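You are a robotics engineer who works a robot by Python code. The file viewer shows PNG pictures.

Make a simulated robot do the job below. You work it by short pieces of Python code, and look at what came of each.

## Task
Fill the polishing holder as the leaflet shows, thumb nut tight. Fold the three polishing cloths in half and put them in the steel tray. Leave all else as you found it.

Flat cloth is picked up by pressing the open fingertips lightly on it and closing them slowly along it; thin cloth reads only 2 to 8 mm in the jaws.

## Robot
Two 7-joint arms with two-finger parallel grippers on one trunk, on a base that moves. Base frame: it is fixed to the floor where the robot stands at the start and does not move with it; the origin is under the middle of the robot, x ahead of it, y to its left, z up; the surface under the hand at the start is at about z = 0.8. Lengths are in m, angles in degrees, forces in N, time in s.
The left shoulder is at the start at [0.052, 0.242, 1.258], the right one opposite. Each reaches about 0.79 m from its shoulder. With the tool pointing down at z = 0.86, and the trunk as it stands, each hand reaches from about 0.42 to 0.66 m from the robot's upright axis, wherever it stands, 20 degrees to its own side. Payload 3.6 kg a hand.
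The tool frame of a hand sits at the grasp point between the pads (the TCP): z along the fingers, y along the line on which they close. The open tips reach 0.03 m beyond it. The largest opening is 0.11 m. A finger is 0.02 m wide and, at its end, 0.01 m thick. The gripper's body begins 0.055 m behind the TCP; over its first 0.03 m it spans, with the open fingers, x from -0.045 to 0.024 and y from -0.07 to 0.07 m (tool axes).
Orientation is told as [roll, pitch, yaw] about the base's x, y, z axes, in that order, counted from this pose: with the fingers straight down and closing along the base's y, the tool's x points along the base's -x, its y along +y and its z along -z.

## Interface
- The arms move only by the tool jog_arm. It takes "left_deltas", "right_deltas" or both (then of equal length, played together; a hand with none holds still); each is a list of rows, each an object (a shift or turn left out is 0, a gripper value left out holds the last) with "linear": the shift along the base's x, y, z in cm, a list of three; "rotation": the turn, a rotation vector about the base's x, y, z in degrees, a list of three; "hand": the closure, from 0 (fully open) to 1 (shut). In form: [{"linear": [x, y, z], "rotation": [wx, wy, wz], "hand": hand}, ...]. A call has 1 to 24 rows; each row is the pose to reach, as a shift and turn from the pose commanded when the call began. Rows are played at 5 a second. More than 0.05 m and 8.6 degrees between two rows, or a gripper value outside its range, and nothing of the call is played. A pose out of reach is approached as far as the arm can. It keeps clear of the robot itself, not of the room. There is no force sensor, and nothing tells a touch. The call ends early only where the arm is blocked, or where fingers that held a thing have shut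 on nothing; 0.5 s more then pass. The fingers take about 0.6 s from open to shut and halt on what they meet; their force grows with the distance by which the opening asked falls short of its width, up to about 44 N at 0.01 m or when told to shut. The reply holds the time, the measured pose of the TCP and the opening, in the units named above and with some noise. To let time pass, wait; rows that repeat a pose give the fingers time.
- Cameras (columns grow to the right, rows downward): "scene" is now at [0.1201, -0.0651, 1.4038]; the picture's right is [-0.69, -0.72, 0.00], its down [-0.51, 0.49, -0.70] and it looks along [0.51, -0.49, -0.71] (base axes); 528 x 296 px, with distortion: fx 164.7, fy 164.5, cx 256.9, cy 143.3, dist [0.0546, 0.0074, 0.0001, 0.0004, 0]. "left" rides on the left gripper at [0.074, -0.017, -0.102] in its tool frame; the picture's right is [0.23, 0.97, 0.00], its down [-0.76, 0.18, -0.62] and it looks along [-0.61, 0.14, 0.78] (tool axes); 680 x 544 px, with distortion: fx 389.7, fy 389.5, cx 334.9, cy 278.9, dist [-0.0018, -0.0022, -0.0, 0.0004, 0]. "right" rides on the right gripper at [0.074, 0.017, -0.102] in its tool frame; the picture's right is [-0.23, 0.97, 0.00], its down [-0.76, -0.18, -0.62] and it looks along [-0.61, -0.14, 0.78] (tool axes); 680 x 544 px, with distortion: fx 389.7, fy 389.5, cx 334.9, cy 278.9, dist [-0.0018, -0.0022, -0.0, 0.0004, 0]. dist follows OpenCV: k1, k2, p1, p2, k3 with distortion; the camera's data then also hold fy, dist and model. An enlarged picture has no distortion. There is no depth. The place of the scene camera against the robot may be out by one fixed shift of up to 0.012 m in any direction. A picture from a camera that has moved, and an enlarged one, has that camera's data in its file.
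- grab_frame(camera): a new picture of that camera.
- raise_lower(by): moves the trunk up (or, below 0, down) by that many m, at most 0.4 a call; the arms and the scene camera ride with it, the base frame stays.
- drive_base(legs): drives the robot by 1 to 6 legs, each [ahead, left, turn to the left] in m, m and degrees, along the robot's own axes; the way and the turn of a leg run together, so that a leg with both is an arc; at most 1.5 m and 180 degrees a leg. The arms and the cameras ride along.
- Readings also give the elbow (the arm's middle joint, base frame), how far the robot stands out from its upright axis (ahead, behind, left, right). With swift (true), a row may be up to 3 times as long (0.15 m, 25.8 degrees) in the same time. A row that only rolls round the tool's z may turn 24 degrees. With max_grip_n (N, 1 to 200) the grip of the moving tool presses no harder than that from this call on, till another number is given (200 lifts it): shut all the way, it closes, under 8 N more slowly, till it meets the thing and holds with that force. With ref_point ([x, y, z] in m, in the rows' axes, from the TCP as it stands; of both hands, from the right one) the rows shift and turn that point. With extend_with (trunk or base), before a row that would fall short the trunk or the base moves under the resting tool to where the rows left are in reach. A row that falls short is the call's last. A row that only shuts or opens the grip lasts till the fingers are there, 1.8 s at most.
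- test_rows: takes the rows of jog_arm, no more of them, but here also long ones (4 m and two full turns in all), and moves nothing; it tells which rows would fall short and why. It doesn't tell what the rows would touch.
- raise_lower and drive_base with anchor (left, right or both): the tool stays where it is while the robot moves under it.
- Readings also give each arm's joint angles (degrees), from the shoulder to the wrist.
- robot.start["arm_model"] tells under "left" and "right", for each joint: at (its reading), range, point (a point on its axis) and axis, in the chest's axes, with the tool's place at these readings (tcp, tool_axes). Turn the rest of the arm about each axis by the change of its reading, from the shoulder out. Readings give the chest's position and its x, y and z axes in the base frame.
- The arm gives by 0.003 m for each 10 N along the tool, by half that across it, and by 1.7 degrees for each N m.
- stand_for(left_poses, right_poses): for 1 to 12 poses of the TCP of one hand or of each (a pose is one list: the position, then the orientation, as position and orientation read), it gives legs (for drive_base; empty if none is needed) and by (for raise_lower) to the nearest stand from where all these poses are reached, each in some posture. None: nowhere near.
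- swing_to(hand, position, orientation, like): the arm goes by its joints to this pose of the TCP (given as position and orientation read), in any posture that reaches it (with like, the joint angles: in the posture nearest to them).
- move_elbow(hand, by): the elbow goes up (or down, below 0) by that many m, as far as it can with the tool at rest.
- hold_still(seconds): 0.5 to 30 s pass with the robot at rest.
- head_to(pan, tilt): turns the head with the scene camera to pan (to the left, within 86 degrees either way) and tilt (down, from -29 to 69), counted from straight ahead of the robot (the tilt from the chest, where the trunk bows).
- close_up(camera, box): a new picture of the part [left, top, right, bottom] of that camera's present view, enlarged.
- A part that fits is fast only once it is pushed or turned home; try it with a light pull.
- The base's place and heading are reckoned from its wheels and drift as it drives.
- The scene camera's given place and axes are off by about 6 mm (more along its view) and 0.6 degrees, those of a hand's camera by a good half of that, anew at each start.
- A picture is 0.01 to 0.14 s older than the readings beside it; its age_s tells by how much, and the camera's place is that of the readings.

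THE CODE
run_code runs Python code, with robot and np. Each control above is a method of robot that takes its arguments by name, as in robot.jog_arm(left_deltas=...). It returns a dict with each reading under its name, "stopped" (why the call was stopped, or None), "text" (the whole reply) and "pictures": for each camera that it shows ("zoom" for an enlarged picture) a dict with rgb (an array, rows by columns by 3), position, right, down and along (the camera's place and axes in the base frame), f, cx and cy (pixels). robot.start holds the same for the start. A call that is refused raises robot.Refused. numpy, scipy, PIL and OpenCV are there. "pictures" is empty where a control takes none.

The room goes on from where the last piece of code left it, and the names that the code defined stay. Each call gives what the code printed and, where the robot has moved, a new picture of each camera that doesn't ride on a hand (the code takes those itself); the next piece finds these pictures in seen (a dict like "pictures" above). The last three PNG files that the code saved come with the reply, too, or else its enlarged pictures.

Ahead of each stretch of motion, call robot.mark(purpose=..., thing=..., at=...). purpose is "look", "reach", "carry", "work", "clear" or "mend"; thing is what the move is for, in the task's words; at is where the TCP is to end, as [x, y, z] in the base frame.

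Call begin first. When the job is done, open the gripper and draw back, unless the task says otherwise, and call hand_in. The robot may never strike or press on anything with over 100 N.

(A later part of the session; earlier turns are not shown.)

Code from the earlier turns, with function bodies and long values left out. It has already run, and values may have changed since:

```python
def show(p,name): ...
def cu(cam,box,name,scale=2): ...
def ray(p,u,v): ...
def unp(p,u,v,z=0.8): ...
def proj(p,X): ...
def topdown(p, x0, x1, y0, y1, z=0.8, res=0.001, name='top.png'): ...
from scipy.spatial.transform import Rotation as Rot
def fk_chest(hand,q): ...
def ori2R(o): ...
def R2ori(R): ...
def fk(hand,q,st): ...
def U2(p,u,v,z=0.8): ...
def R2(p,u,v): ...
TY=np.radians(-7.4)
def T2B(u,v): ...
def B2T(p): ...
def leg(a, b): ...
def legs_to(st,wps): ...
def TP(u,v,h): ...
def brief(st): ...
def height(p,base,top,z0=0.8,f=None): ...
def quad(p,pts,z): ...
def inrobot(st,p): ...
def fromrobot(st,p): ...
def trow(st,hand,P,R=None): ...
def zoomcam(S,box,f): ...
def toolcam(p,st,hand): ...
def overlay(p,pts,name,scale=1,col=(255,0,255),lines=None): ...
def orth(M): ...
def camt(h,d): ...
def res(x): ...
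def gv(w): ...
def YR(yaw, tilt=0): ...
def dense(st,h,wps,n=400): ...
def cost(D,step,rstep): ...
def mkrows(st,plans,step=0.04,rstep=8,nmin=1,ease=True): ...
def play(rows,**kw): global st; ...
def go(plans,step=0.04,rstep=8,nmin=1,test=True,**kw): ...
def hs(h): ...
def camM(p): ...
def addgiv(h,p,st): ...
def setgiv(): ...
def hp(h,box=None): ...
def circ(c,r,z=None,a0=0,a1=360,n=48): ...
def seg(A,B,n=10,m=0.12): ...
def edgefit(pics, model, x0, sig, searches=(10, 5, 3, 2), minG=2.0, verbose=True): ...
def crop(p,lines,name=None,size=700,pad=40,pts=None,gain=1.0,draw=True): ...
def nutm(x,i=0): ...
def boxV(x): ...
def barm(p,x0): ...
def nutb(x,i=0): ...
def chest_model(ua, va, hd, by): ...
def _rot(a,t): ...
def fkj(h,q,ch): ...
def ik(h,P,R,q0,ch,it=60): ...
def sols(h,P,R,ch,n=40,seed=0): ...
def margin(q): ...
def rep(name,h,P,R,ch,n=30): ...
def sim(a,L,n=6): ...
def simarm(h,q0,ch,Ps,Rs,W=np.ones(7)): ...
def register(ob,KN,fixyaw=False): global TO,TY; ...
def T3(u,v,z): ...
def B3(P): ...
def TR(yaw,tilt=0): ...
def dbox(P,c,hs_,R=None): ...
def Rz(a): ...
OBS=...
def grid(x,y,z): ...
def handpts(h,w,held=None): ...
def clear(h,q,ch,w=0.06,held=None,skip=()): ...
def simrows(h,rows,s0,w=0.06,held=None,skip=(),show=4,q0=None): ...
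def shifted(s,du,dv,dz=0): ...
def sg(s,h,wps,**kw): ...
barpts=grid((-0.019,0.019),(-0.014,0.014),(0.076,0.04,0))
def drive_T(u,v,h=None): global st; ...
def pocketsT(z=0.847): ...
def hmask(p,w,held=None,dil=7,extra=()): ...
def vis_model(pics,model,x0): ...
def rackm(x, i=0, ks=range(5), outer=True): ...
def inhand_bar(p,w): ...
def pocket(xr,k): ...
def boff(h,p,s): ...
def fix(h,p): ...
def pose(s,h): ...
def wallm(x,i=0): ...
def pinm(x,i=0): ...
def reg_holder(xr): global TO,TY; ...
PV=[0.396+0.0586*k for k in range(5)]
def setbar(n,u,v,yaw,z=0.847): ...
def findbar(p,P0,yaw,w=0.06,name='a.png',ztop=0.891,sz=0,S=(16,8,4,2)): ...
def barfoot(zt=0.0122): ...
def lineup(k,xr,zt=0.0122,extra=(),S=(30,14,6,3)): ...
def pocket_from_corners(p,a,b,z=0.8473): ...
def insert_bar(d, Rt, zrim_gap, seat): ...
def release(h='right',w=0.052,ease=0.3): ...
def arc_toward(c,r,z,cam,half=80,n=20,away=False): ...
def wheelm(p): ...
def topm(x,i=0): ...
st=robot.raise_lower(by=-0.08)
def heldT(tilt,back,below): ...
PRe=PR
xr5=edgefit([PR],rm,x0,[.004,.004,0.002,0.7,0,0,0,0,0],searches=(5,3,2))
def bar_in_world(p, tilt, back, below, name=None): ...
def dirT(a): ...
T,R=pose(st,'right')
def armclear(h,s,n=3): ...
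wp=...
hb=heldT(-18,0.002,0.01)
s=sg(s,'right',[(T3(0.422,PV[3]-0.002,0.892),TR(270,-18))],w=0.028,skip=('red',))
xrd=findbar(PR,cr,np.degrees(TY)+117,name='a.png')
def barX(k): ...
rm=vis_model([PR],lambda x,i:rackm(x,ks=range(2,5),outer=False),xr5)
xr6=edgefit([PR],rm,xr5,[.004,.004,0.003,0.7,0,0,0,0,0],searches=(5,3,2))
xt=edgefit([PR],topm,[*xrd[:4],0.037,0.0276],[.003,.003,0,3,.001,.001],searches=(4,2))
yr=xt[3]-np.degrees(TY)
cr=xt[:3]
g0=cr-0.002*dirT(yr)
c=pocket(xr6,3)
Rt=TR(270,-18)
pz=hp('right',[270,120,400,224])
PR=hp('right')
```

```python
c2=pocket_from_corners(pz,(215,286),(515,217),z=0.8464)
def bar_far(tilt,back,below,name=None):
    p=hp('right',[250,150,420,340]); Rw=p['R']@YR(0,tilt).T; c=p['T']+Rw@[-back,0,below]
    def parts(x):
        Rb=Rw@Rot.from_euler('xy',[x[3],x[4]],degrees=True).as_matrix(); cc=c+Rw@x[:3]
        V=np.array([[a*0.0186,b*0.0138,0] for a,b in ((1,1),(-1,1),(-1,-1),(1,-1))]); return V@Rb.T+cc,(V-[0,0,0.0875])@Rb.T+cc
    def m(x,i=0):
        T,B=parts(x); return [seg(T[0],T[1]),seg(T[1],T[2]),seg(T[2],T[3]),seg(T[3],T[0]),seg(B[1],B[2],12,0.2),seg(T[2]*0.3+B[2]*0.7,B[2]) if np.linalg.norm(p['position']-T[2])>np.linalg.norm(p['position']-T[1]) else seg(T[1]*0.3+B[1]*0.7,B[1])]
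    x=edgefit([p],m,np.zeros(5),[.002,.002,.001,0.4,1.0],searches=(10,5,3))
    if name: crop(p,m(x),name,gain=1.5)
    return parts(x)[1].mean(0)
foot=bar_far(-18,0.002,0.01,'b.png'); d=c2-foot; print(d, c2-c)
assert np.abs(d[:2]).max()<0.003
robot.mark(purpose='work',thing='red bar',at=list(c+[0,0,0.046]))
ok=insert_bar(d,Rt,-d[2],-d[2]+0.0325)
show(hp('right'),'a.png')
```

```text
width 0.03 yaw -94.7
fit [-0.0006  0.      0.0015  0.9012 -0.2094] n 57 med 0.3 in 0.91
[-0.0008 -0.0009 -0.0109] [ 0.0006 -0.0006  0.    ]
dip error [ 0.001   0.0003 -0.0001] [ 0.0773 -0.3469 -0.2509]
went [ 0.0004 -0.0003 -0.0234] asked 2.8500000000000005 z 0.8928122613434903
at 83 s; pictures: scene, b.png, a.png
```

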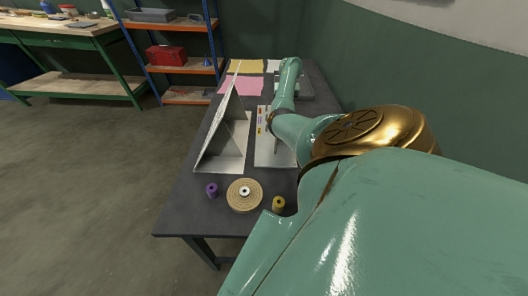

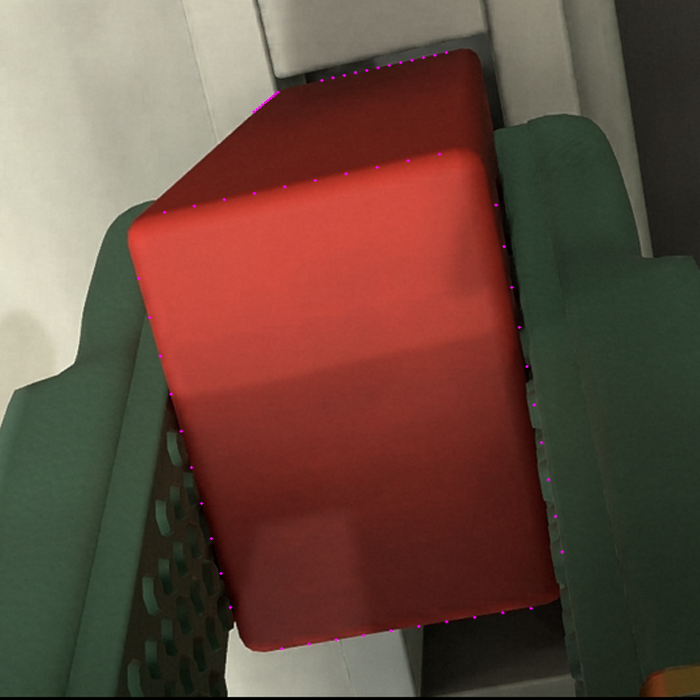

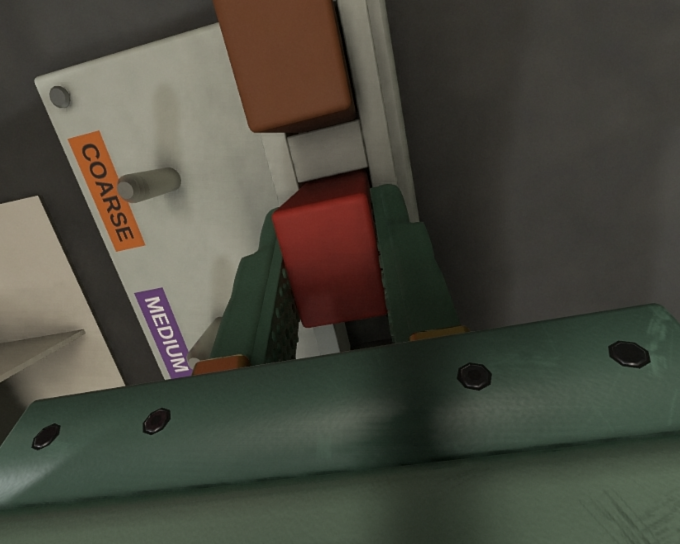

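```python
setbar('red',0.422,PV[3],90,0.858)
print(B3(np.array([U2(fix('right',dict(PRe)),0,0)]))) if False else None
for dv in (-0.22,-0.28):
    print('dv',dv)
    s=sg(st,'right',[(T3(0.422,PV[3]-0.005,0.94),TR(270,-18)),(T3(0.45,0.50,0.975),TR(255,-8))]); armclear('right',s)
    s=shifted(s,0,dv)
    s=sg(s,'right',[(T3(0.46,0.12,0.96),TR(220)),(T3(0.4606,0.043,0.93),TR(202))]); armclear('right',s)
    s=sg(s,'right',[(T3(0.4606,0.043,0.879),TR(202))]); armclear('right',s)
    s=sg(s,'right',[(T3(0.4606,0.05,0.93),TR(205)),(T3(0.46,0.15,0.99),TR(240)),(T3(0.45,0.513+dv-0.02,1.0),TR(270))],w=0.028,held=barpts,skip=('green',)); armclear('right',s)
    s=shifted(s,0,-dv);armclear('right',s)
    s=sg(s,'right',[(T3(0.422,PV[2],0.985),TR(270)),(T3(0.422,PV[2],0.932),TR(270))],w=0.028,held=barpts,skip=('green',)); armclear('right',s)
```

```text
dv -0.22
 n 5 end q [ 51.  39.  55.  73.  90. 159. -68.] el [0.396 0.226 1.022] margins [111.  59.  86.  54.  43.   5. 104.]
   [(('fing', 'red'), (0.016, 1)), (('fing', 'rack'), (0.028, 0)), (('fing', 'brown'), (0.032, 0)), (('fing', 'pins'), (0.045, 0))]
   arm [(('upper', 'spindle'), 0.058), (('fore', 'spindle'), 0.067), (('upper', 'prop'), 0.132)]
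 n 8 end q [ 62.   4.  83. 129.  40. 167. -71.] el [ 0.244 -0.101  0.993] margins [103.  27.  64.  15.  83.  -3.  91.]
   [(('fing', 'green'), (0.018, 7)), (('fing', 'spindle'), (0.04, 0)), (('fing', 'orange'), (0.066, 7)), (('fing', 'yellow'), (0.075, 7))]
   arm [(('wrist', 'green'), 0.119), (('cam', 'green'), 0.135), (('fore', 'green'), 0.15)]
 n 2 end q [ 49.   0.  85. 126.  47. 174. -67.] el [ 0.273 -0.138  0.943] margins [111.  23.  62.  16. 117. -10. 102.]
   [(('fing', 'green'), (0.016, 1)), (('fing', 'orange'), (0.034, 1)), (('body', 'green'), (0.043, 1)), (('fing', 'table'), (0.049, 1))]
   arm [(('wrist', 'green'), 0.068), (('cam', 'green'), 0.087), (('fore', 'green'), 0.104)]
 n 11 end q [ 72.  37.  65.  66.  65. 154. -92.] el [0.349 0.023 1.085] margins [95. 24. 62. 17. 99. -8. 78.]
   [(('held', 'table'), (0.011, 0)), (('held', 'orange'), (0.03, 0)), (('fing', 'orange'), (0.039, 0)), (('held', 'yellow'), (0.052, 1))]
   arm [(('fore', 'leaflet'), 0.148), (('upper', 'leaflet'), 0.156), (('upper', 'green'), 0.159)]
   arm [(('upper', 'leaflet'), 0.082), (('fore', 'leaflet'), 0.091), (('upper', 'spindle'), 0.109)]
 n 4 end q [ 62.  38.  60.  55.  94. 140. -67.] el [0.373 0.237 1.052] margins [98. 60. 84. 53. 70. 10. 83.]
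   [(('held', 'rack'), (0.009, 3)), (('held', 'blue'), (0.018, 1)), (('held', 'red'), (0.021, 3)), (('fing', 'red'), (0.03, 3))]
   arm [(('upper', 'spindle'), 0.078), (('fore', 'spindle'), 0.087), (('upper', 'leaflet'), 0.105)]
dv -0.28
 n 5 end q [ 51.  39.  55.  73.  90. 159. -68.] el [0.396 0.226 1.022] margins [111.  59.  86.  54.  43.   5. 104.]
   [(('fing', 'red'), (0.016, 1)), (('fing', 'rack'), (0.028, 0)), (('fing', 'brown'), (0.032, 0)), (('fing', 'pins'), (0.045, 0))]
   arm [(('upper', 'spindle'), 0.058), (('fore', 'spindle'), 0.067), (('upper', 'prop'), 0.132)]
 n 8 end q [ 60.  10.  80. 115.  43. 168. -63.] el [ 0.27  -0.134  0.994] margins [106.  33.  67.  29.  78.  -4.  98.]
   [(('fing', 'green'), (0.018, 7)), (('fing', 'spindle'), (0.065, 0)), (('fing', 'orange'), (0.066, 7)), (('fing', 'yellow'), (0.075, 7))]
   arm [(('wrist', 'green'), 0.119), (('cam', 'green'), 0.135), (('fore', 'green'), 0.149)]
 n 2 end q [ 48.   8.  80. 113.  51. 176. -59.] el [ 0.303 -0.165  0.944] margins [113.  31.  66.  29. 113. -12. 110.]
   [(('fing', 'green'), (0.016, 1)), (('fing', 'orange'), (0.034, 1)), (('body', 'green'), (0.043, 1)), (('fing', 'table'), (0.049, 1))]
   arm [(('wrist', 'green'), 0.068), (('cam', 'green'), 0.087), (('fore', 'green'), 0.104)]
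 n 11 end q [ 73.  36.  65.  66.  65. 153. -91.] el [ 0.347 -0.037  1.087] margins [ 97.  32.  67.  30.  99. -10.  81.]
   [(('held', 'table'), (0.011, 0)), (('held', 'orange'), (0.03, 0)), (('fing', 'orange'), (0.039, 0)), (('held', 'yellow'), (0.052, 1))]
   arm [(('upper', 'green'), 0.172), (('fore', 'leaflet'), 0.175), (('wrist', 'spindle'), 0.177)]
   arm [(('upper', 'leaflet'), 0.081), (('fore', 'leaflet'), 0.09), (('upper', 'spindle'), 0.111)]
 n 4 end q [ 62.  38.  61.  55.  93. 139. -67.] el [0.371 0.237 1.053] margins [98. 60. 84. 53. 71. 11. 83.]
   [(('held', 'rack'), (0.009, 3)), (('held', 'blue'), (0.018, 1)), (('held', 'red'), (0.021, 3)), (('fing', 'red'), (0.03, 3))]
   arm [(('upper', 'spindle'), 0.08), (('fore', 'spindle'), 0.089), (('upper', 'leaflet'), 0.103)]
at 83 s; pictures: none, as the robot has not moved
```

```python
robot.mark(purpose='clear',thing='red bar',at=list(T3(0.45,0.52,0.975)))
release(ease=0.45)
T,R=pose(st,'right')
wp=[(T+[0,0,0.02],TR(270,-18),gv(0.055)),(T3(0.424,PV[3]-0.012,0.945),TR(268,-18),gv(0.06)),(T3(0.45,0.51,0.975),TR(255,-18))]
s=sg(st,'right',wp); armclear('right',s)
go({'right':wp}); hs('right'); print(B3(st['right_elbow'])); PRall=hp('right')
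robot.mark(purpose='reach',thing='green bar',at=list(T3(0.4606,0.043,0.881)))
drive_T(0.387,-0.54)
wp=[(T3(0.465,0.12,0.96),TR(220,-18)),(T3(0.46,0.043,0.932),TR(202,-18))]
s=sg(st,'right',wp); armclear('right',s)
go({'right':wp}); hs('right'); print(B3(st['right_elbow']))
PR=hp('right'); overlay(PR,[T3(0.4606,0.043,0.891),T3(0.53,0.044,0.846)],'right.png',2); show(PRall,'b.png')
```

```text
n 5 end q [ 51.  34.  58.  81. 102. 139. -55.] el [0.378 0.213 1.006] margins [113.  57.  85.  55.  43.  25. 117.]
   [(('fing', 'red'), (0.015, 1)), (('fing', 'rack'), (0.027, 0)), (('fing', 'brown'), (0.033, 0)), (('fing', 'pins'), (0.044, 0))]
   arm [(('upper', 'spindle'), 0.051), (('fore', 'spindle'), 0.06), (('upper', 'prop'), 0.112)]
right [0.6141, -1.0561, 0.9753] [-0.3, 17.8, -109.9] w 0.0595 q [49.7, 34.5, 57.1, 80.6, 102.5, 140.8, -54.8] el [0.521, -1.3461, 1.004]
[[0.3836 0.2129 1.004 ]]
robot T [ 0.388 -0.54 ] 151.3 right T [0.4501 0.2573 0.9756]
 n 8 end q [ 45.   2.  67. 126.  53. 160. -45.] el [ 0.289 -0.172  0.932] margins [111.  25.  80.  18.  64.   4. 113.]
   [(('fing', 'green'), (0.019, 7)), (('fing', 'spindle'), (0.05, 0)), (('fing', 'orange'), (0.069, 7)), (('fing', 'yellow'), (0.082, 7))]
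   arm [(('wrist', 'green'), 0.117), (('fore', 'green'), 0.144), (('cam', 'green'), 0.146)]
right [0.5818, -1.5213, 0.9311] [-0.1, 18.2, -163.3] w 0.0595 q [51.5, -1.3, 71.5, 126.3, 63.2, 141.5, -34.0] el [0.3599, -1.7168, 0.9541]
[[ 0.2568 -0.1709  0.9541]]
at 89 s; pictures: scene, right.png, b.png
```

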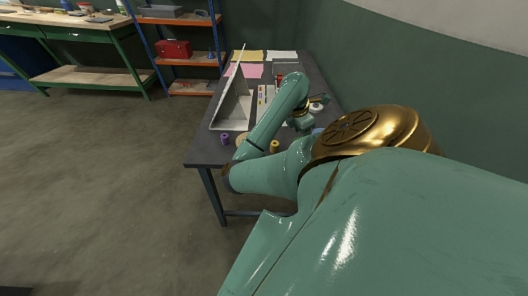

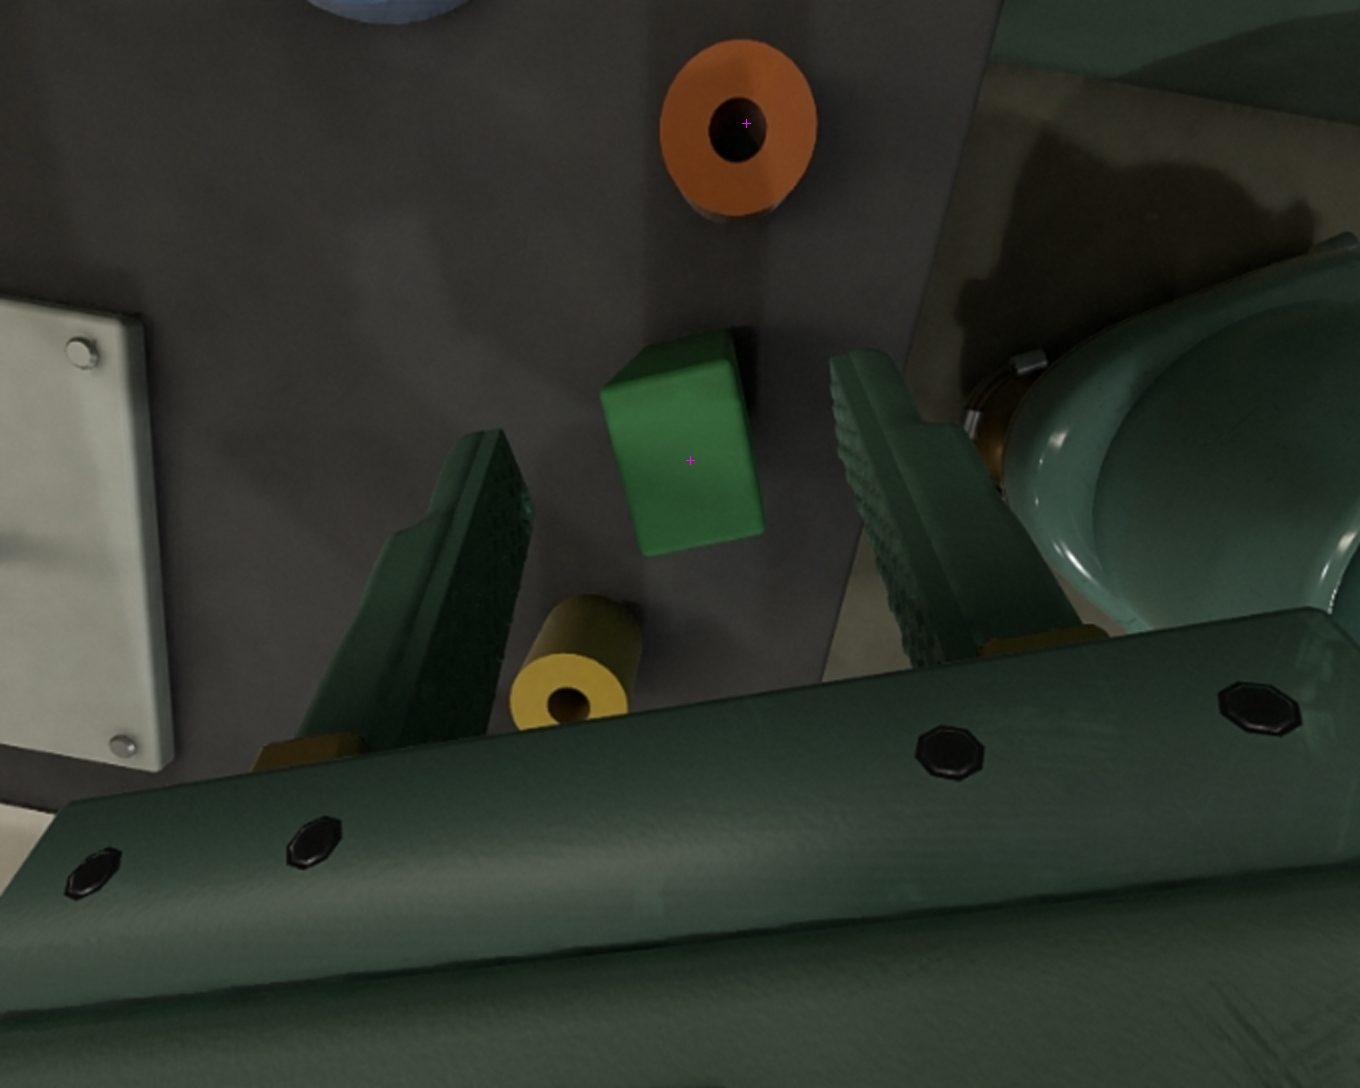

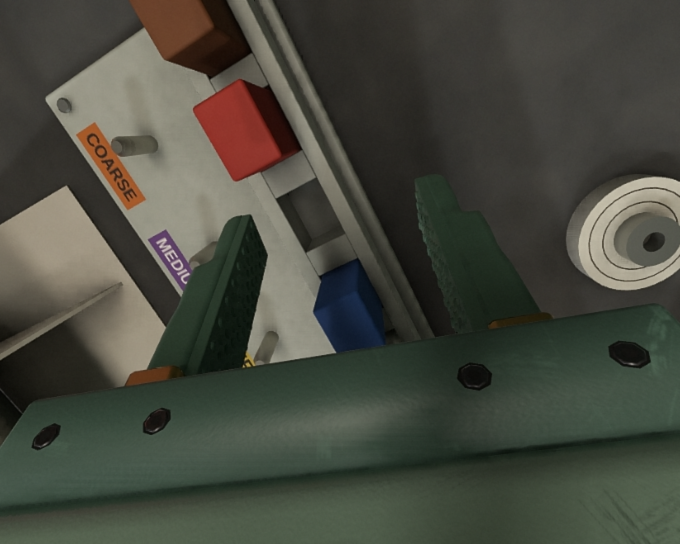

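```python
PRgr=PR
xg=findbar(PR,T3(0.462,0.044,0),np.degrees(TY)+22,name='a.png')
xt=edgefit([PR],topm,[*xg[:4],0.037,0.0276],[.003,.003,0,3,.001,.001],searches=(4,2)); yg=xt[3]-np.degrees(TY); print(B3(xt[:3]),yg)
g0=xt[:3]-0.002*dirT(yg)
go({'right':[(g0+[0,0,0.014],TR(yg+180,-18)),(g0+[0,0,-0.01],TR(yg+180,-18))]},step=0.018)
play({'right_deltas':[{'hand':1.0}]}); hs('right')
c=pocket(xr6,2); Rt=TR(270,-18); hb=heldT(-18,0.002,0.01)
robot.mark(purpose='carry',thing='green bar',at=list(c+[0,0,0.046]))
wp=[(g0+[0,0,0.04]+0.005*dirT(90),TR(yg+183,-18)),(T3(0.455,0.15,0.995),TR(240,-18)),(T3(0.428,0.26,1.005),Rt)]
s=sg(st,'right',wp,w=0.028,held=hb,skip=('green',)); s=shifted(s,0,0.25); armclear('right',s)
go({'right':wp}); hs('right'); print(B3(st['right_elbow']))
armclear('right',shifted(st,0,0.25)); armclear('right',shifted(st,0,0.2)); 
```

```text
fit [ 0.5813 -1.521   0.891  14.7972  0.038   0.028   0.088 ] n 85 med 0.75 in 0.66
fit [ 0.5817 -1.521   0.891  17.1897  0.0375  0.0272] n 40 med 0.17 in 1.0
[[0.46   0.0442 0.891 ]] 22.389717786431415
right [0.5799, -1.5218, 0.8818] [-0.2, 17.7, -162.7] w 0.0274 q [40.3, -3.1, 70.7, 123.3, 74.4, 142.9, -24.6] el [0.3942, -1.751, 0.9163]
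 n 11 end q [ 71.  27.  67.  80.  88. 129. -75.] el [ 0.31  -0.033  1.064] margins [99. 20. 75. 18. 76. 21. 97.]
   [(('held', 'table'), (0.012, 0)), (('held', 'orange'), (0.03, 1)), (('held', 'spindle'), (0.037, 10)), (('fing', 'orange'), (0.038, 0))]
   arm [(('upper', 'leaflet'), 0.042), (('fore', 'leaflet'), 0.051), (('upper', 'prop'), 0.096)]
right [0.5691, -1.303, 1.0037] [0.1, 18.3, -95.3] w 0.0274 q [71.5, 26.7, 67.3, 81.0, 88.0, 127.4, -74.7] el [0.4212, -1.5849, 1.066]
[[ 0.3059 -0.0339  1.066 ]]
   arm [(('upper', 'leaflet'), 0.038), (('fore', 'leaflet'), 0.047), (('upper', 'prop'), 0.096)]
   arm [(('upper', 'leaflet'), 0.039), (('fore', 'leaflet'), 0.048), (('upper', 'prop'), 0.116)]
at 95 s; pictures: scene, a.png
```

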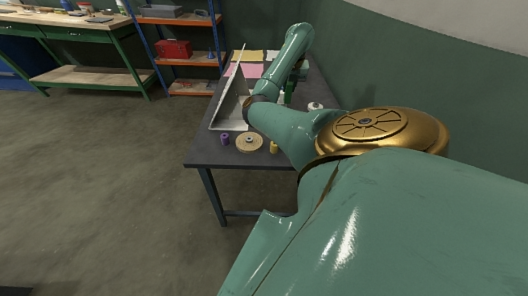

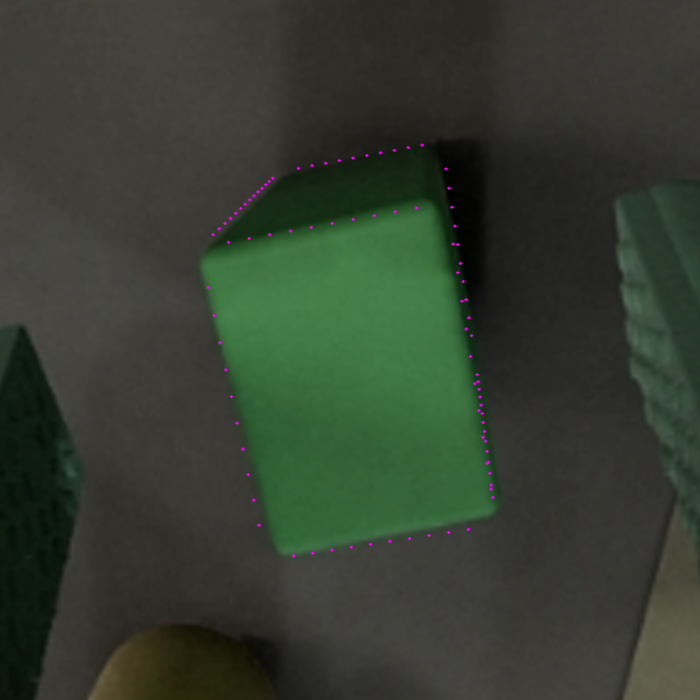

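```python
drive_T(0.395,-0.32)
wp=[(c-0.002*dirT(90)+[0,0,0.145],Rt),(c-0.002*dirT(90)+[0,0,0.11],Rt),(c-0.002*dirT(90)+[0,0,0.087],Rt)]
s=sg(st,'right',wp,w=0.028,held=hb,skip=('green',)); armclear('right',s)
go({'right':wp},step=0.03); hs('right')
pz=hp('right',[270,120,400,224]); 
overlay(dict(pz,rgb=np.clip(pz['rgb']*1.4,0,255).astype(np.uint8)),[],'a.png',1,lines=rackm(xr6,ks=[2],outer=False))
foot=bar_far(-18,0.002,0.01,'b.png'); print(c-foot)
```

```text
robot T [ 0.394 -0.321] 151.3 right T [0.437 0.48  1.004]
 n 4 end q [ 65.  28.  70.  69. 103. 112. -58.] el [0.333 0.183 1.041] margins [ 98.  51.  77.  66.  61.  38. 100.]
   [(('held', 'rack'), (0.009, 3)), (('held', 'blue'), (0.014, 1)), (('held', 'red'), (0.024, 1)), (('fing', 'red'), (0.029, 3))]
   arm [(('upper', 'leaflet'), 0.067), (('fore', 'leaflet'), 0.076), (('fore', 'spindle'), 0.091)]
right [0.5865, -1.0565, 0.9331] [0.1, 18.2, -95.3] w 0.0274 q [65.5, 27.7, 70.4, 69.6, 102.7, 111.9, -58.4] el [0.4671, -1.3721, 1.0409]
fit [-0.0007  0.0001  0.0004  0.6922 -0.0894] n 60 med 0.48 in 0.9
[-0.0018 -0.0006 -0.0097]
at 99 s; pictures: scene, a.png, b.png
```

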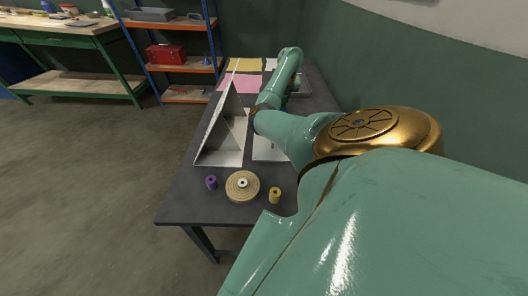

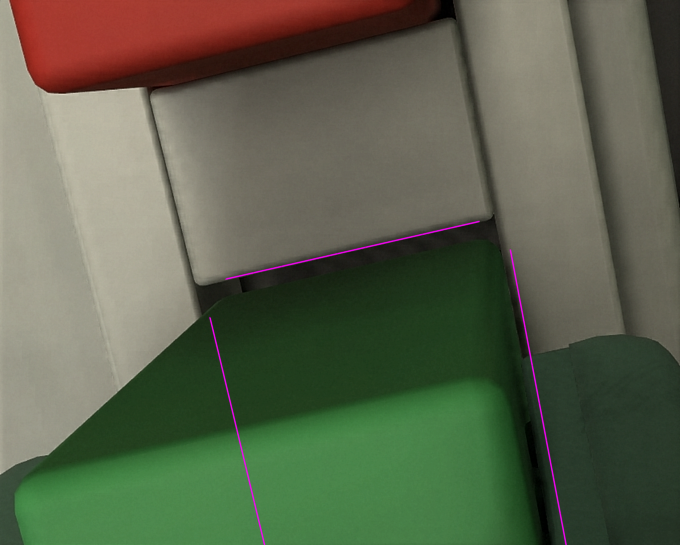

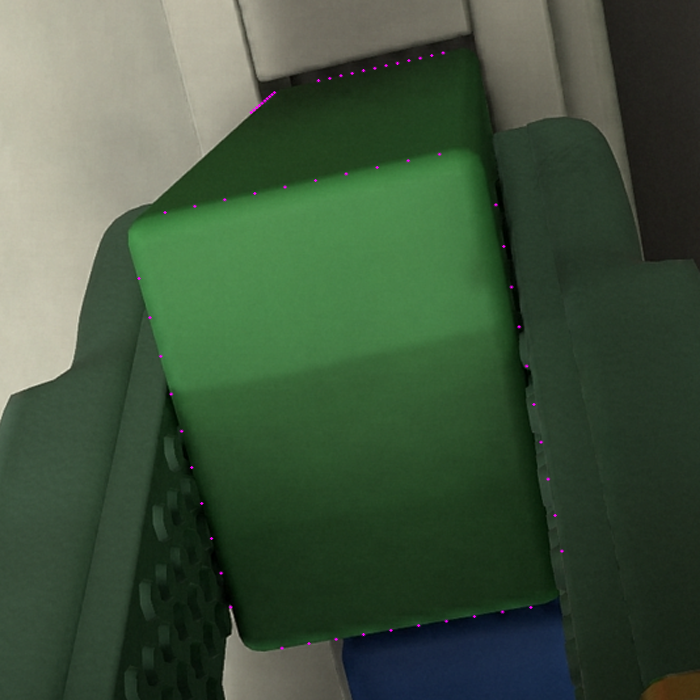

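```python
c2=pocket_from_corners(pz,(195,288),(496,218),z=0.8464); d=c2-foot+0.0006*dirT(0); print(d)
robot.mark(purpose='work',thing='green bar',at=list(c2+[0,0,0.046]))
ok=insert_bar(d,Rt,-d[2],-d[2]+0.032)
PR=hp('right'); show(PR,'a.png')
# sleeve and pin sizes
def slv(p):
    def m(x,i=0): return [circ(x[:3],x[3],n=24),circ(x[:3],x[4],n=36)]
    return m
c_=U2(PRgr,737,129,0.846); xo=edgefit([PRgr],slv(PRgr),[*c_,0.0055,0.0155],[.003,.003,0,.002,.002]); print(B3(xo[:3]))
c_=U2(PRgr,568,706,0.846); print(B3(c_)); print(height(PRgr,(591,620),(568,706),0.803))
zp=hp('right',[110,110,260,230]); show(zp,'b.png')
```

```text
width 0.0302 yaw -95.0
[-0.0018 -0.0008 -0.0097]
dip error [0.0006 0.0008 0.0002] [0.0573 0.0497 0.094 ]
went [ 0.0002 -0.0006 -0.0232] asked 2.8000000000000003 z 0.894502225485843
fit [ 0.6498 -1.5256  0.846   0.0066  0.0181] n 61 med 0.05 in 1.0
[[0.5282 0.0458 0.846 ]]
[[0.3674 0.0666 0.846 ]]
(array([ 0.5002, -1.49  ,  0.803 ]), array([ 0.4995, -1.4925,  0.8586]))
at 102 s; pictures: scene, a.png, b.png
```

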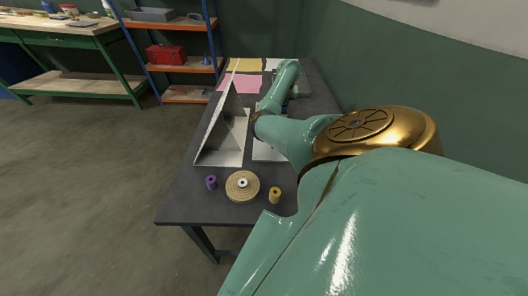

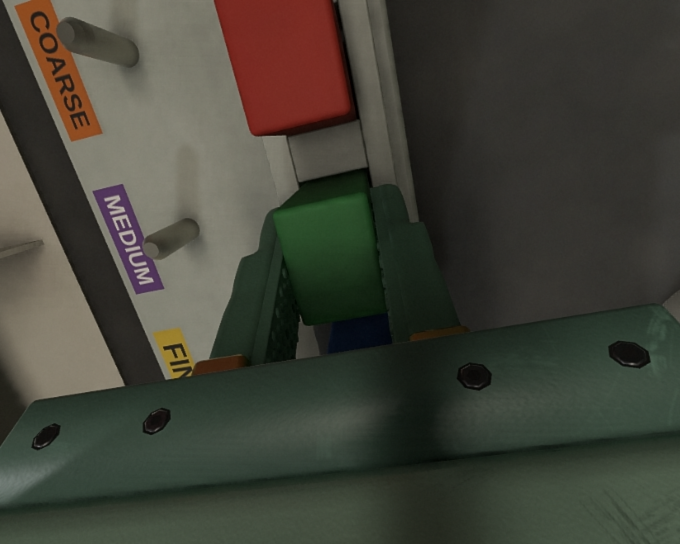

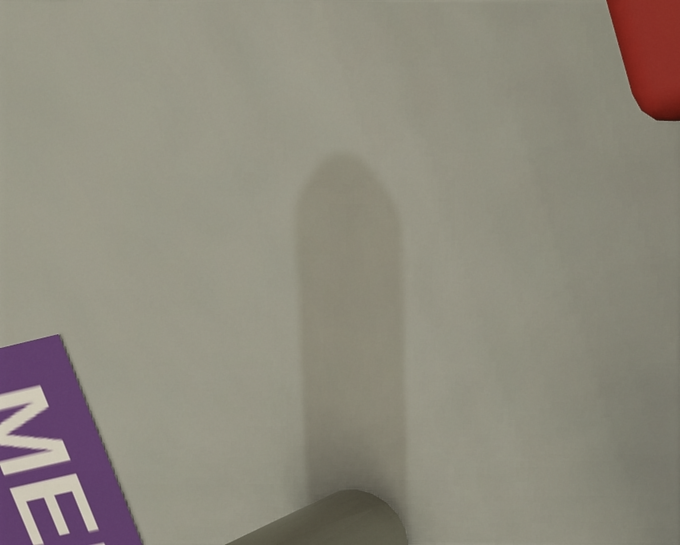

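```python
setbar('green',0.422,PV[2],90,0.858)
robot.mark(purpose='clear',thing='green bar',at=list(T3(0.44,0.47,0.985)))
release(ease=0.45)
T,R=pose(st,'right')
wp=[(T+[0,0,0.02],TR(270,-18),gv(0.055)),(T+[0,0,0.052]-0.004*dirT(90),TR(269,-19),gv(0.062)),(T3(0.44,0.48,0.985),TR(258,-26),gv(0.065))]
s=sg(st,'right',wp); armclear('right',s)
go({'right':wp}); hs('right'); print(B3(st['right_elbow'])); PRall=hp('right'); show(PRall,'b.png')
s=shifted(st,0,-0.23)
s=sg(s,'right',[(T3(0.50,0.12,0.95),TR(240,-34)),(T3(0.528,0.04,0.895),TR(235,-38))]); armclear('right',s)
s=sg(s,'right',[(T3(0.526,0.043,0.855),TR(235,-38))]); armclear('right',s)
def heldS(tilt,back,below,r=0.018,H=0.05): return (np.vstack([circ([0,0,below-z],r,n=8) for z in (0,H/2,H)])+[-back,0,0])@YR(0,tilt)
hs_=heldS(-38,0.004,0)
s=sg(s,'right',[(T3(0.526,0.05,0.90),TR(236,-38)),(T3(0.46,0.18,0.99),TR(248,-38)),(T3(0.40,0.29,1.0),TR(255,-38))],held=hs_,skip=('orange',),w=0.035); armclear('right',s)
s=shifted(s,-0.02,0.26); armclear('right',s); print(B2T(s['robot x, y, heading']))
s=sg(s,'right',[(T3(0.34,0.575,0.96),TR(255,-38)),(T3(0.334,0.601,0.912),TR(255,-38))],held=hs_,skip=('orange',),w=0.035); armclear('right',s)
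s=sg(s,'right',[(T3(0.334,0.601,0.865),TR(255,-38))],skip=('orange','pins'),w=0.055,show=6); armclear('right',s)
```

```text
n 5 end q [ 65.  22.  68.  88.  98. 115. -55.] el [0.305 0.164 1.033] margins [103.  45.  74.  56.  58.  48. 112.]
   [(('fing', 'green'), (0.016, 1)), (('fing', 'rack'), (0.028, 0)), (('fing', 'blue'), (0.028, 0)), (('fing', 'red'), (0.032, 0))]
   arm [(('upper', 'leaflet'), 0.044), (('fore', 'leaflet'), 0.053), (('upper', 'prop'), 0.095)]
right [0.6003, -1.0861, 0.9857] [-0.1, 26.5, -107.1] w 0.0645 q [65.6, 21.1, 68.1, 88.4, 97.7, 114.7, -55.8] el [0.4359, -1.3888, 1.0328]
[[0.3028 0.1627 1.0328]]
 n 8 end q [ 39. -10.  84. 136. 116. 102. -40.] el [ 0.296 -0.251  0.91 ] margins [105.  13.  63.   8.  48.  49. 116.]
   [(('fing', 'orange'), (0.022, 7)), (('fing', 'spindle'), (0.054, 0)), (('fing', 'table'), (0.065, 7)), (('fing', 'bw'), (0.07, 7))]
   arm [(('wrist', 'orange'), 0.113), (('wrist', 'yellow'), 0.142), (('wrist', 'table'), 0.144)]
 n 2 end q [ 36. -13.  85. 130. 123.  93. -31.] el [ 0.303 -0.274  0.902] margins [102.  10.  62.  10.  41.  64. 135.]
   [(('fing', 'orange'), (0.005, 1)), (('fing', 'table'), (0.025, 1)), (('body', 'orange'), (0.05, 1)), (('fing', 'bw'), (0.053, 1))]
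   arm [(('wrist', 'orange'), 0.076), (('wrist', 'table'), 0.104), (('wrist', 'yellow'), 0.109)]
 n 10 end q [ 62.  21.  60.  83. 108. 100. -34.] el [ 0.305 -0.074  1.021] margins [102.  11.  62.  10.  43.  52. 120.]
   [(('held', 'table'), (0.014, 0)), (('held', 'spindle'), (0.024, 9)), (('fing', 'table'), (0.036, 0)), (('fing', 'spindle'), (0.046, 9))]
   arm [(('wrist', 'leaflet'), 0.117), (('fore', 'leaflet'), 0.12), (('wrist', 'spindle'), 0.14)]
   arm [(('upper', 'leaflet'), 0.029), (('fore', 'leaflet'), 0.038), (('upper', 'prop'), 0.065)]
[ 0.3735 -0.2914]
 n 4 end q [ 62.  25.  59.  55. 116.  76.  -8.] el [0.306 0.201 1.026] margins [108.  43.  88.  53.  48.  66. 141.]
   [(('held', 'pins'), (0.01, 3)), (('body', 'prop'), (0.018, 3)), (('upper', 'leaflet'), (0.027, 0)), (('fing', 'pins'), (0.034, 3))]
   arm [(('wrist', 'leaflet'), 0.037), (('fore', 'leaflet'), 0.045), (('upper', 'leaflet'), 0.045)]
 n 2 end q [ 59.  26.  61.  49. 119.  68.  -2.] el [0.316 0.199 1.015] margins [109.  48.  86.  47.  45.  90. 165.]
   [(('body', 'prop'), (0.008, 1)), (('body', 'red'), (0.017, 1)), (('body', 'green'), (0.02, 1)), (('fing', 'rack'), (0.02, 1)), (('fing', 'red'), (0.027, 1)), (('fing', 'brown'), (0.031, 0))]
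   arm [(('wrist', 'prop'), 0.033), (('wrist', 'leaflet'), 0.049), (('fore', 'spindle'), 0.057)]
at 104 s; pictures: scene, b.png
```

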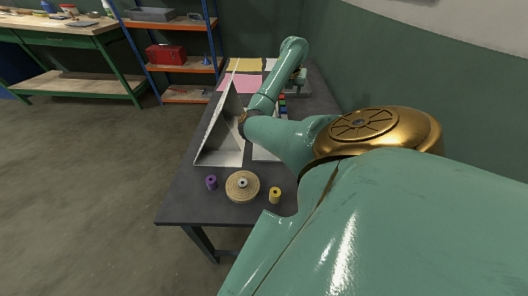

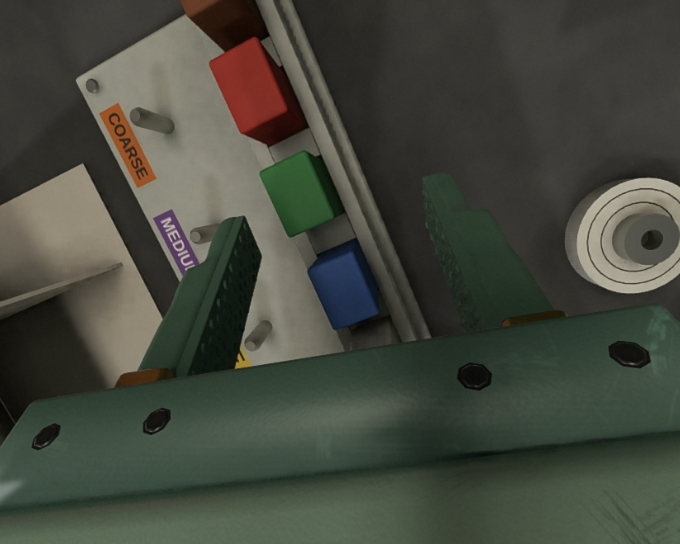

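```python
OBS['prop']=((0.16,0.396,0.875),(0.03,0.135,0.09),Rot.from_euler('y',-24,degrees=True).as_matrix())
TI=-33
s=shifted(st,0,-0.24)
wp=[(T3(0.50,0.12,0.95),TR(245,-31)),(T3(0.528,0.042,0.897),TR(238,TI))]
s=sg(s,'right',wp); armclear('right',s)
s=sg(s,'right',[(T3(0.526,0.043,0.855),TR(238,TI))]); armclear('right',s)
hs_=heldS(TI,0.004,0)
s=sg(s,'right',[(T3(0.526,0.05,0.90),TR(239,TI)),(T3(0.47,0.18,0.99),TR(250,TI)),(T3(0.42,0.30,1.0),TR(260,TI))],held=hs_,skip=('orange',),w=0.035); armclear('right',s)
s=shifted(s,-0.005,0.27); armclear('right',s); print(B2T(s['robot x, y, heading']))
s=sg(s,'right',[(T3(0.355,0.585,0.975),TR(259,TI)),(T3(0.334,0.601,0.912),TR(258,TI))],held=hs_,skip=('orange',),w=0.035); armclear('right',s)
s=sg(s,'right',[(T3(0.334,0.601,0.865),TR(258,TI))],skip=('orange','pins'),w=0.055,show=6); armclear('right',s)
robot.mark(purpose='reach',thing='orange sleeve',at=list(T3(0.526,0.043,0.855)))
drive_T(0.394,-0.56)
go({'right':wp}); hs('right'); print(B3(st['right_elbow']))
def findsleeve(p,P0,z,name='a.png',r=0.0175,rb=0.0064,S=(16,8,4,2),free=True):
    x=edgefit([p],slv(p),[P0[0],P0[1],z,rb,r],[.005,.005,0,.001,.001] if free else [.005,.005,.006,0,0],searches=S)
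    if name: crop(p,slv(p)(x),name,gain=1.3,pad=70)
    return x
PRo=hp('right'); xo1=findsleeve(PRo,T3(0.528,0.046,0),0.85); print(B3(xo1[:3]))
xo2=edgefit([PRgr,PRo],lambda x,i:slv(0)(np.r_[x[0]+i*x[5],x[1]+i*x[6],x[2:5]]),[*xo1,0,0],[.004,.004,.008,.001,.001,.003,.003],searches=(10,5,2))
```

```text
n 7 end q [ 45.  -5.  87. 133. 111. 109. -51.] el [ 0.287 -0.224  0.925] margins [105.  18.  60.  11.  53.  48. 112.]
   [(('fing', 'orange'), (0.024, 6)), (('fing', 'spindle'), (0.058, 0)), (('fing', 'table'), (0.066, 6)), (('fing', 'bw'), (0.071, 6))]
   arm [(('wrist', 'orange'), 0.117), (('wrist', 'yellow'), 0.15), (('wrist', 'table'), 0.153)]
 n 2 end q [ 41.  -9.  89. 128. 120. 100. -42.] el [ 0.295 -0.251  0.913] margins [107.  14.  58.  12.  44.  57. 123.]
   [(('fing', 'orange'), (0.005, 1)), (('fing', 'table'), (0.024, 1)), (('body', 'orange'), (0.052, 1)), (('fing', 'bw'), (0.056, 1))]
   arm [(('wrist', 'orange'), 0.078), (('wrist', 'table'), 0.11), (('cam', 'orange'), 0.115)]
 n 10 end q [ 66.  27.  62.  74. 109. 102. -42.] el [ 0.326 -0.058  1.047] margins [104.  15.  59.  13.  46.  47. 112.]
   [(('held', 'table'), (0.014, 0)), (('fing', 'table'), (0.036, 0)), (('held', 'spindle'), (0.036, 9)), (('held', 'bw'), (0.048, 1))]
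   arm [(('fore', 'leaflet'), 0.142), (('wrist', 'spindle'), 0.142), (('wrist', 'leaflet'), 0.146)]
   arm [(('upper', 'leaflet'), 0.054), (('fore', 'leaflet'), 0.063), (('upper', 'spindle'), 0.092)]
[ 0.3885 -0.2914]
 n 5 end q [ 66.  27.  60.  49. 114.  79. -12.] el [0.32  0.212 1.046] margins [102.  48.  85.  47.  50.  63. 132.]
   [(('held', 'pins'), (0.01, 4)), (('fing', 'pins'), (0.033, 4)), (('body', 'green'), (0.037, 4)), (('held', 'red'), (0.039, 1))]
   arm [(('wrist', 'leaflet'), 0.046), (('upper', 'leaflet'), 0.053), (('fore', 'leaflet'), 0.054)]
 n 2 end q [ 63.  28.  62.  43. 117.  71.  -5.] el [0.331 0.211 1.035] margins [105.  50.  85.  41.  47.  87. 162.]
   [(('body', 'red'), (0.015, 1)), (('body', 'green'), (0.017, 1)), (('fing', 'rack'), (0.021, 1)), (('fing', 'red'), (0.027, 0)), (('fing', 'brown'), (0.03, 0)), (('fing', 'table'), (0.034, 1))]
   arm [(('wrist', 'leaflet'), 0.053), (('fore', 'leaflet'), 0.061), (('wrist', 'green'), 0.062)]
robot T [ 0.403 -0.555] 151.6 right T [0.4407 0.2467 0.9844]
right [0.6496, -1.5303, 0.8979] [-0.2, 33.0, -127.4] w 0.0645 q [44.5, -6.2, 86.7, 134.3, 111.3, 109.8, -51.3] el [0.386, -1.7719, 0.9239]
[[ 0.2878 -0.2234  0.9239]]
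fit [ 0.6504 -1.526   0.85    0.0064  0.0176] n 62 med 0.0 in 1.0
[[0.5288 0.0454 0.85  ]]
fit [ 0.6499 -1.5256  0.846   0.0066  0.0181  0.0001 -0.0002] n 123 med 0.02 in 1.0
at 108 s; pictures: scene, a.png
```

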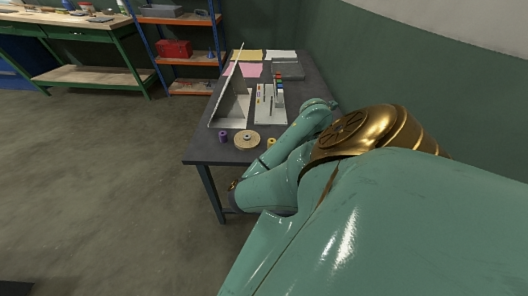

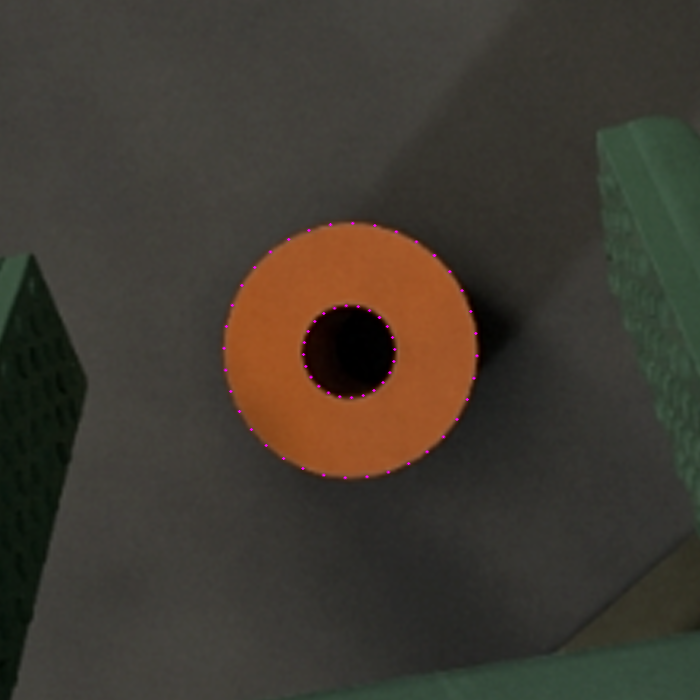

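```python
def pick_sleeve(c,yaw,tilt,back,dz):
    g0=np.array(c)-back*dirT(yaw-180)
    go({'right':[(g0+[0,0,dz+0.022],TR(yaw,tilt)),(g0+[0,0,dz],TR(yaw,tilt))]},step=0.018)
    play({'right_deltas':[{'hand':1.0}]}); hs('right'); return g0
def ring_in_hand(h,c0,rb,r,name=None,box=[250,170,430,320]):
    p=hp(h,box); c=p['T']+p['R']@c0
    def m(x,i=0):
        a=np.degrees(np.arctan2(*(p['R'][:,1])[1::-1]))
        return [circ(x[:3],rb,n=24),circ(x[:3],r,None,a+30,a+150,14),circ(x[:3],r,None,a+210,a+330,14)]
    x=edgefit([p],m,c,[.003,.003,.003],searches=(20,10,4,2))
    if name: crop(p,m(x),name,gain=1.3,pad=60)
    return p['R'].T@(x-p['T'])
co=np.r_[xo2[:2],0.846]
g0=pick_sleeve(co,238,TI,0.006,0.002)
T,R=pose(st,'right'); ax=R.T@np.array([0,0,1.]); top=ring_in_hand('right',R.T@(co-T),0.0066,0.0181,'a.png'); print('top in hand',R@top, co-T)
hs_=heldS(TI,0.006,-0.002,H=0.044)
robot.mark(purpose='carry',thing='orange sleeve',at=list(T3(0.334,0.60,0.859)))
go({'right':[(g0+[0,0,0.05]+0.005*dirT(90),TR(239,TI)),(T3(0.47,0.18,0.985),TR(250,TI)),(T3(0.425,0.30,0.995),TR(260,TI))]}); print(B3(st['right_elbow']))
armclear('right',shifted(st,-0.015,0.265))
```

```text
right [0.6457, -1.5301, 0.8481] [0.3, 33.2, -127.1] w 0.03 q [39.4, -11.0, 88.5, 129.0, 121.3, 98.2, -39.7] el [0.392, -1.808, 0.91]
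fit [ 0.6485 -1.5251  0.8412] n 17 med 0.63 in 0.71
top in hand [ 0.0029  0.0054 -0.0069] [ 0.0043  0.0048 -0.0022]
[[ 0.3268 -0.0551  1.0399]]
   arm [(('upper', 'leaflet'), 0.046), (('fore', 'leaflet'), 0.055), (('upper', 'spindle'), 0.091)]
at 114 s; pictures: scene, a.png
```

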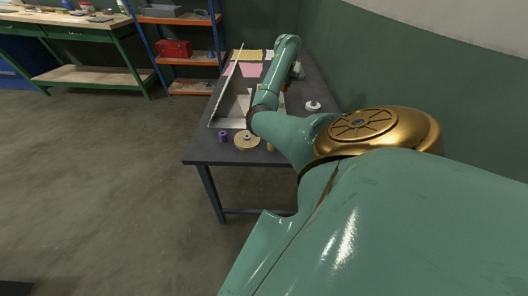

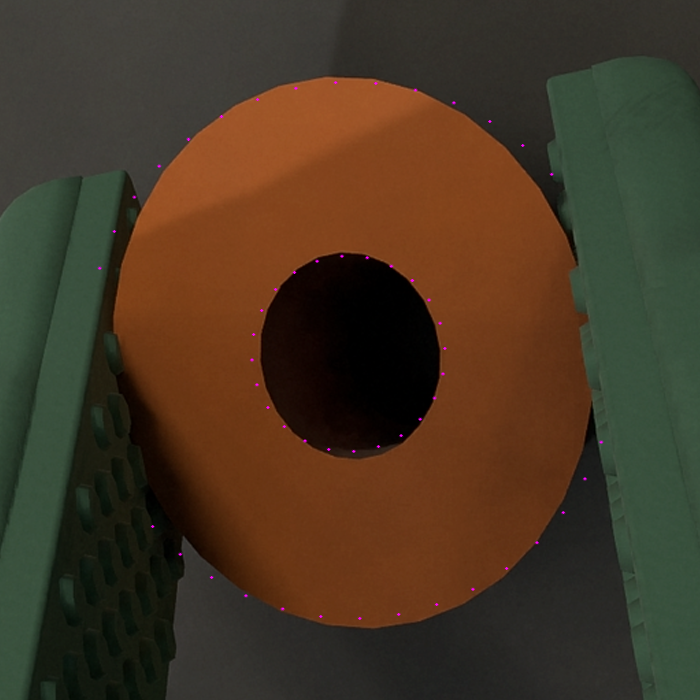

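```python
drive_T(0.39,-0.29)
PRp0=hp('right')
wp=[(T3(0.365,0.565,0.975),TR(259,TI)),(T3(0.335,0.562,0.93),TR(258,TI))]
s=sg(st,'right',wp,held=hs_,skip=('orange',),w=0.035); armclear('right',s)
go({'right':wp},step=0.03,max_grip_n=12); hs('right')
PRp1=hp('right'); overlay(PRp1,[T3(0.335,0.605,0.852)],'right.png',2); show(PRp0,'b.png')
```

```text
robot T [ 0.399 -0.295] 151.3 right T [0.4212 0.5638 0.9939]
 n 4 end q [ 63.  19.  61.  69. 111.  90. -22.] el [0.295 0.18  1.019] margins [104.  42.  84.  67.  53.  62. 131.]
   [(('held', 'pins'), (0.033, 3)), (('held', 'red'), (0.036, 1)), (('upper', 'leaflet'), (0.036, 2)), (('fing', 'red'), (0.04, 2))]
   arm [(('upper', 'leaflet'), 0.038), (('fore', 'leaflet'), 0.045), (('wrist', 'leaflet'), 0.05)]
right [0.5047, -0.9936, 0.9308] [0.2, 33.1, -106.8] w 0.0328 q [62.8, 18.8, 60.7, 68.6, 110.9, 90.1, -23.0] el [0.4291, -1.37, 1.0202]
at 118 s; pictures: scene, right.png, b.png
```

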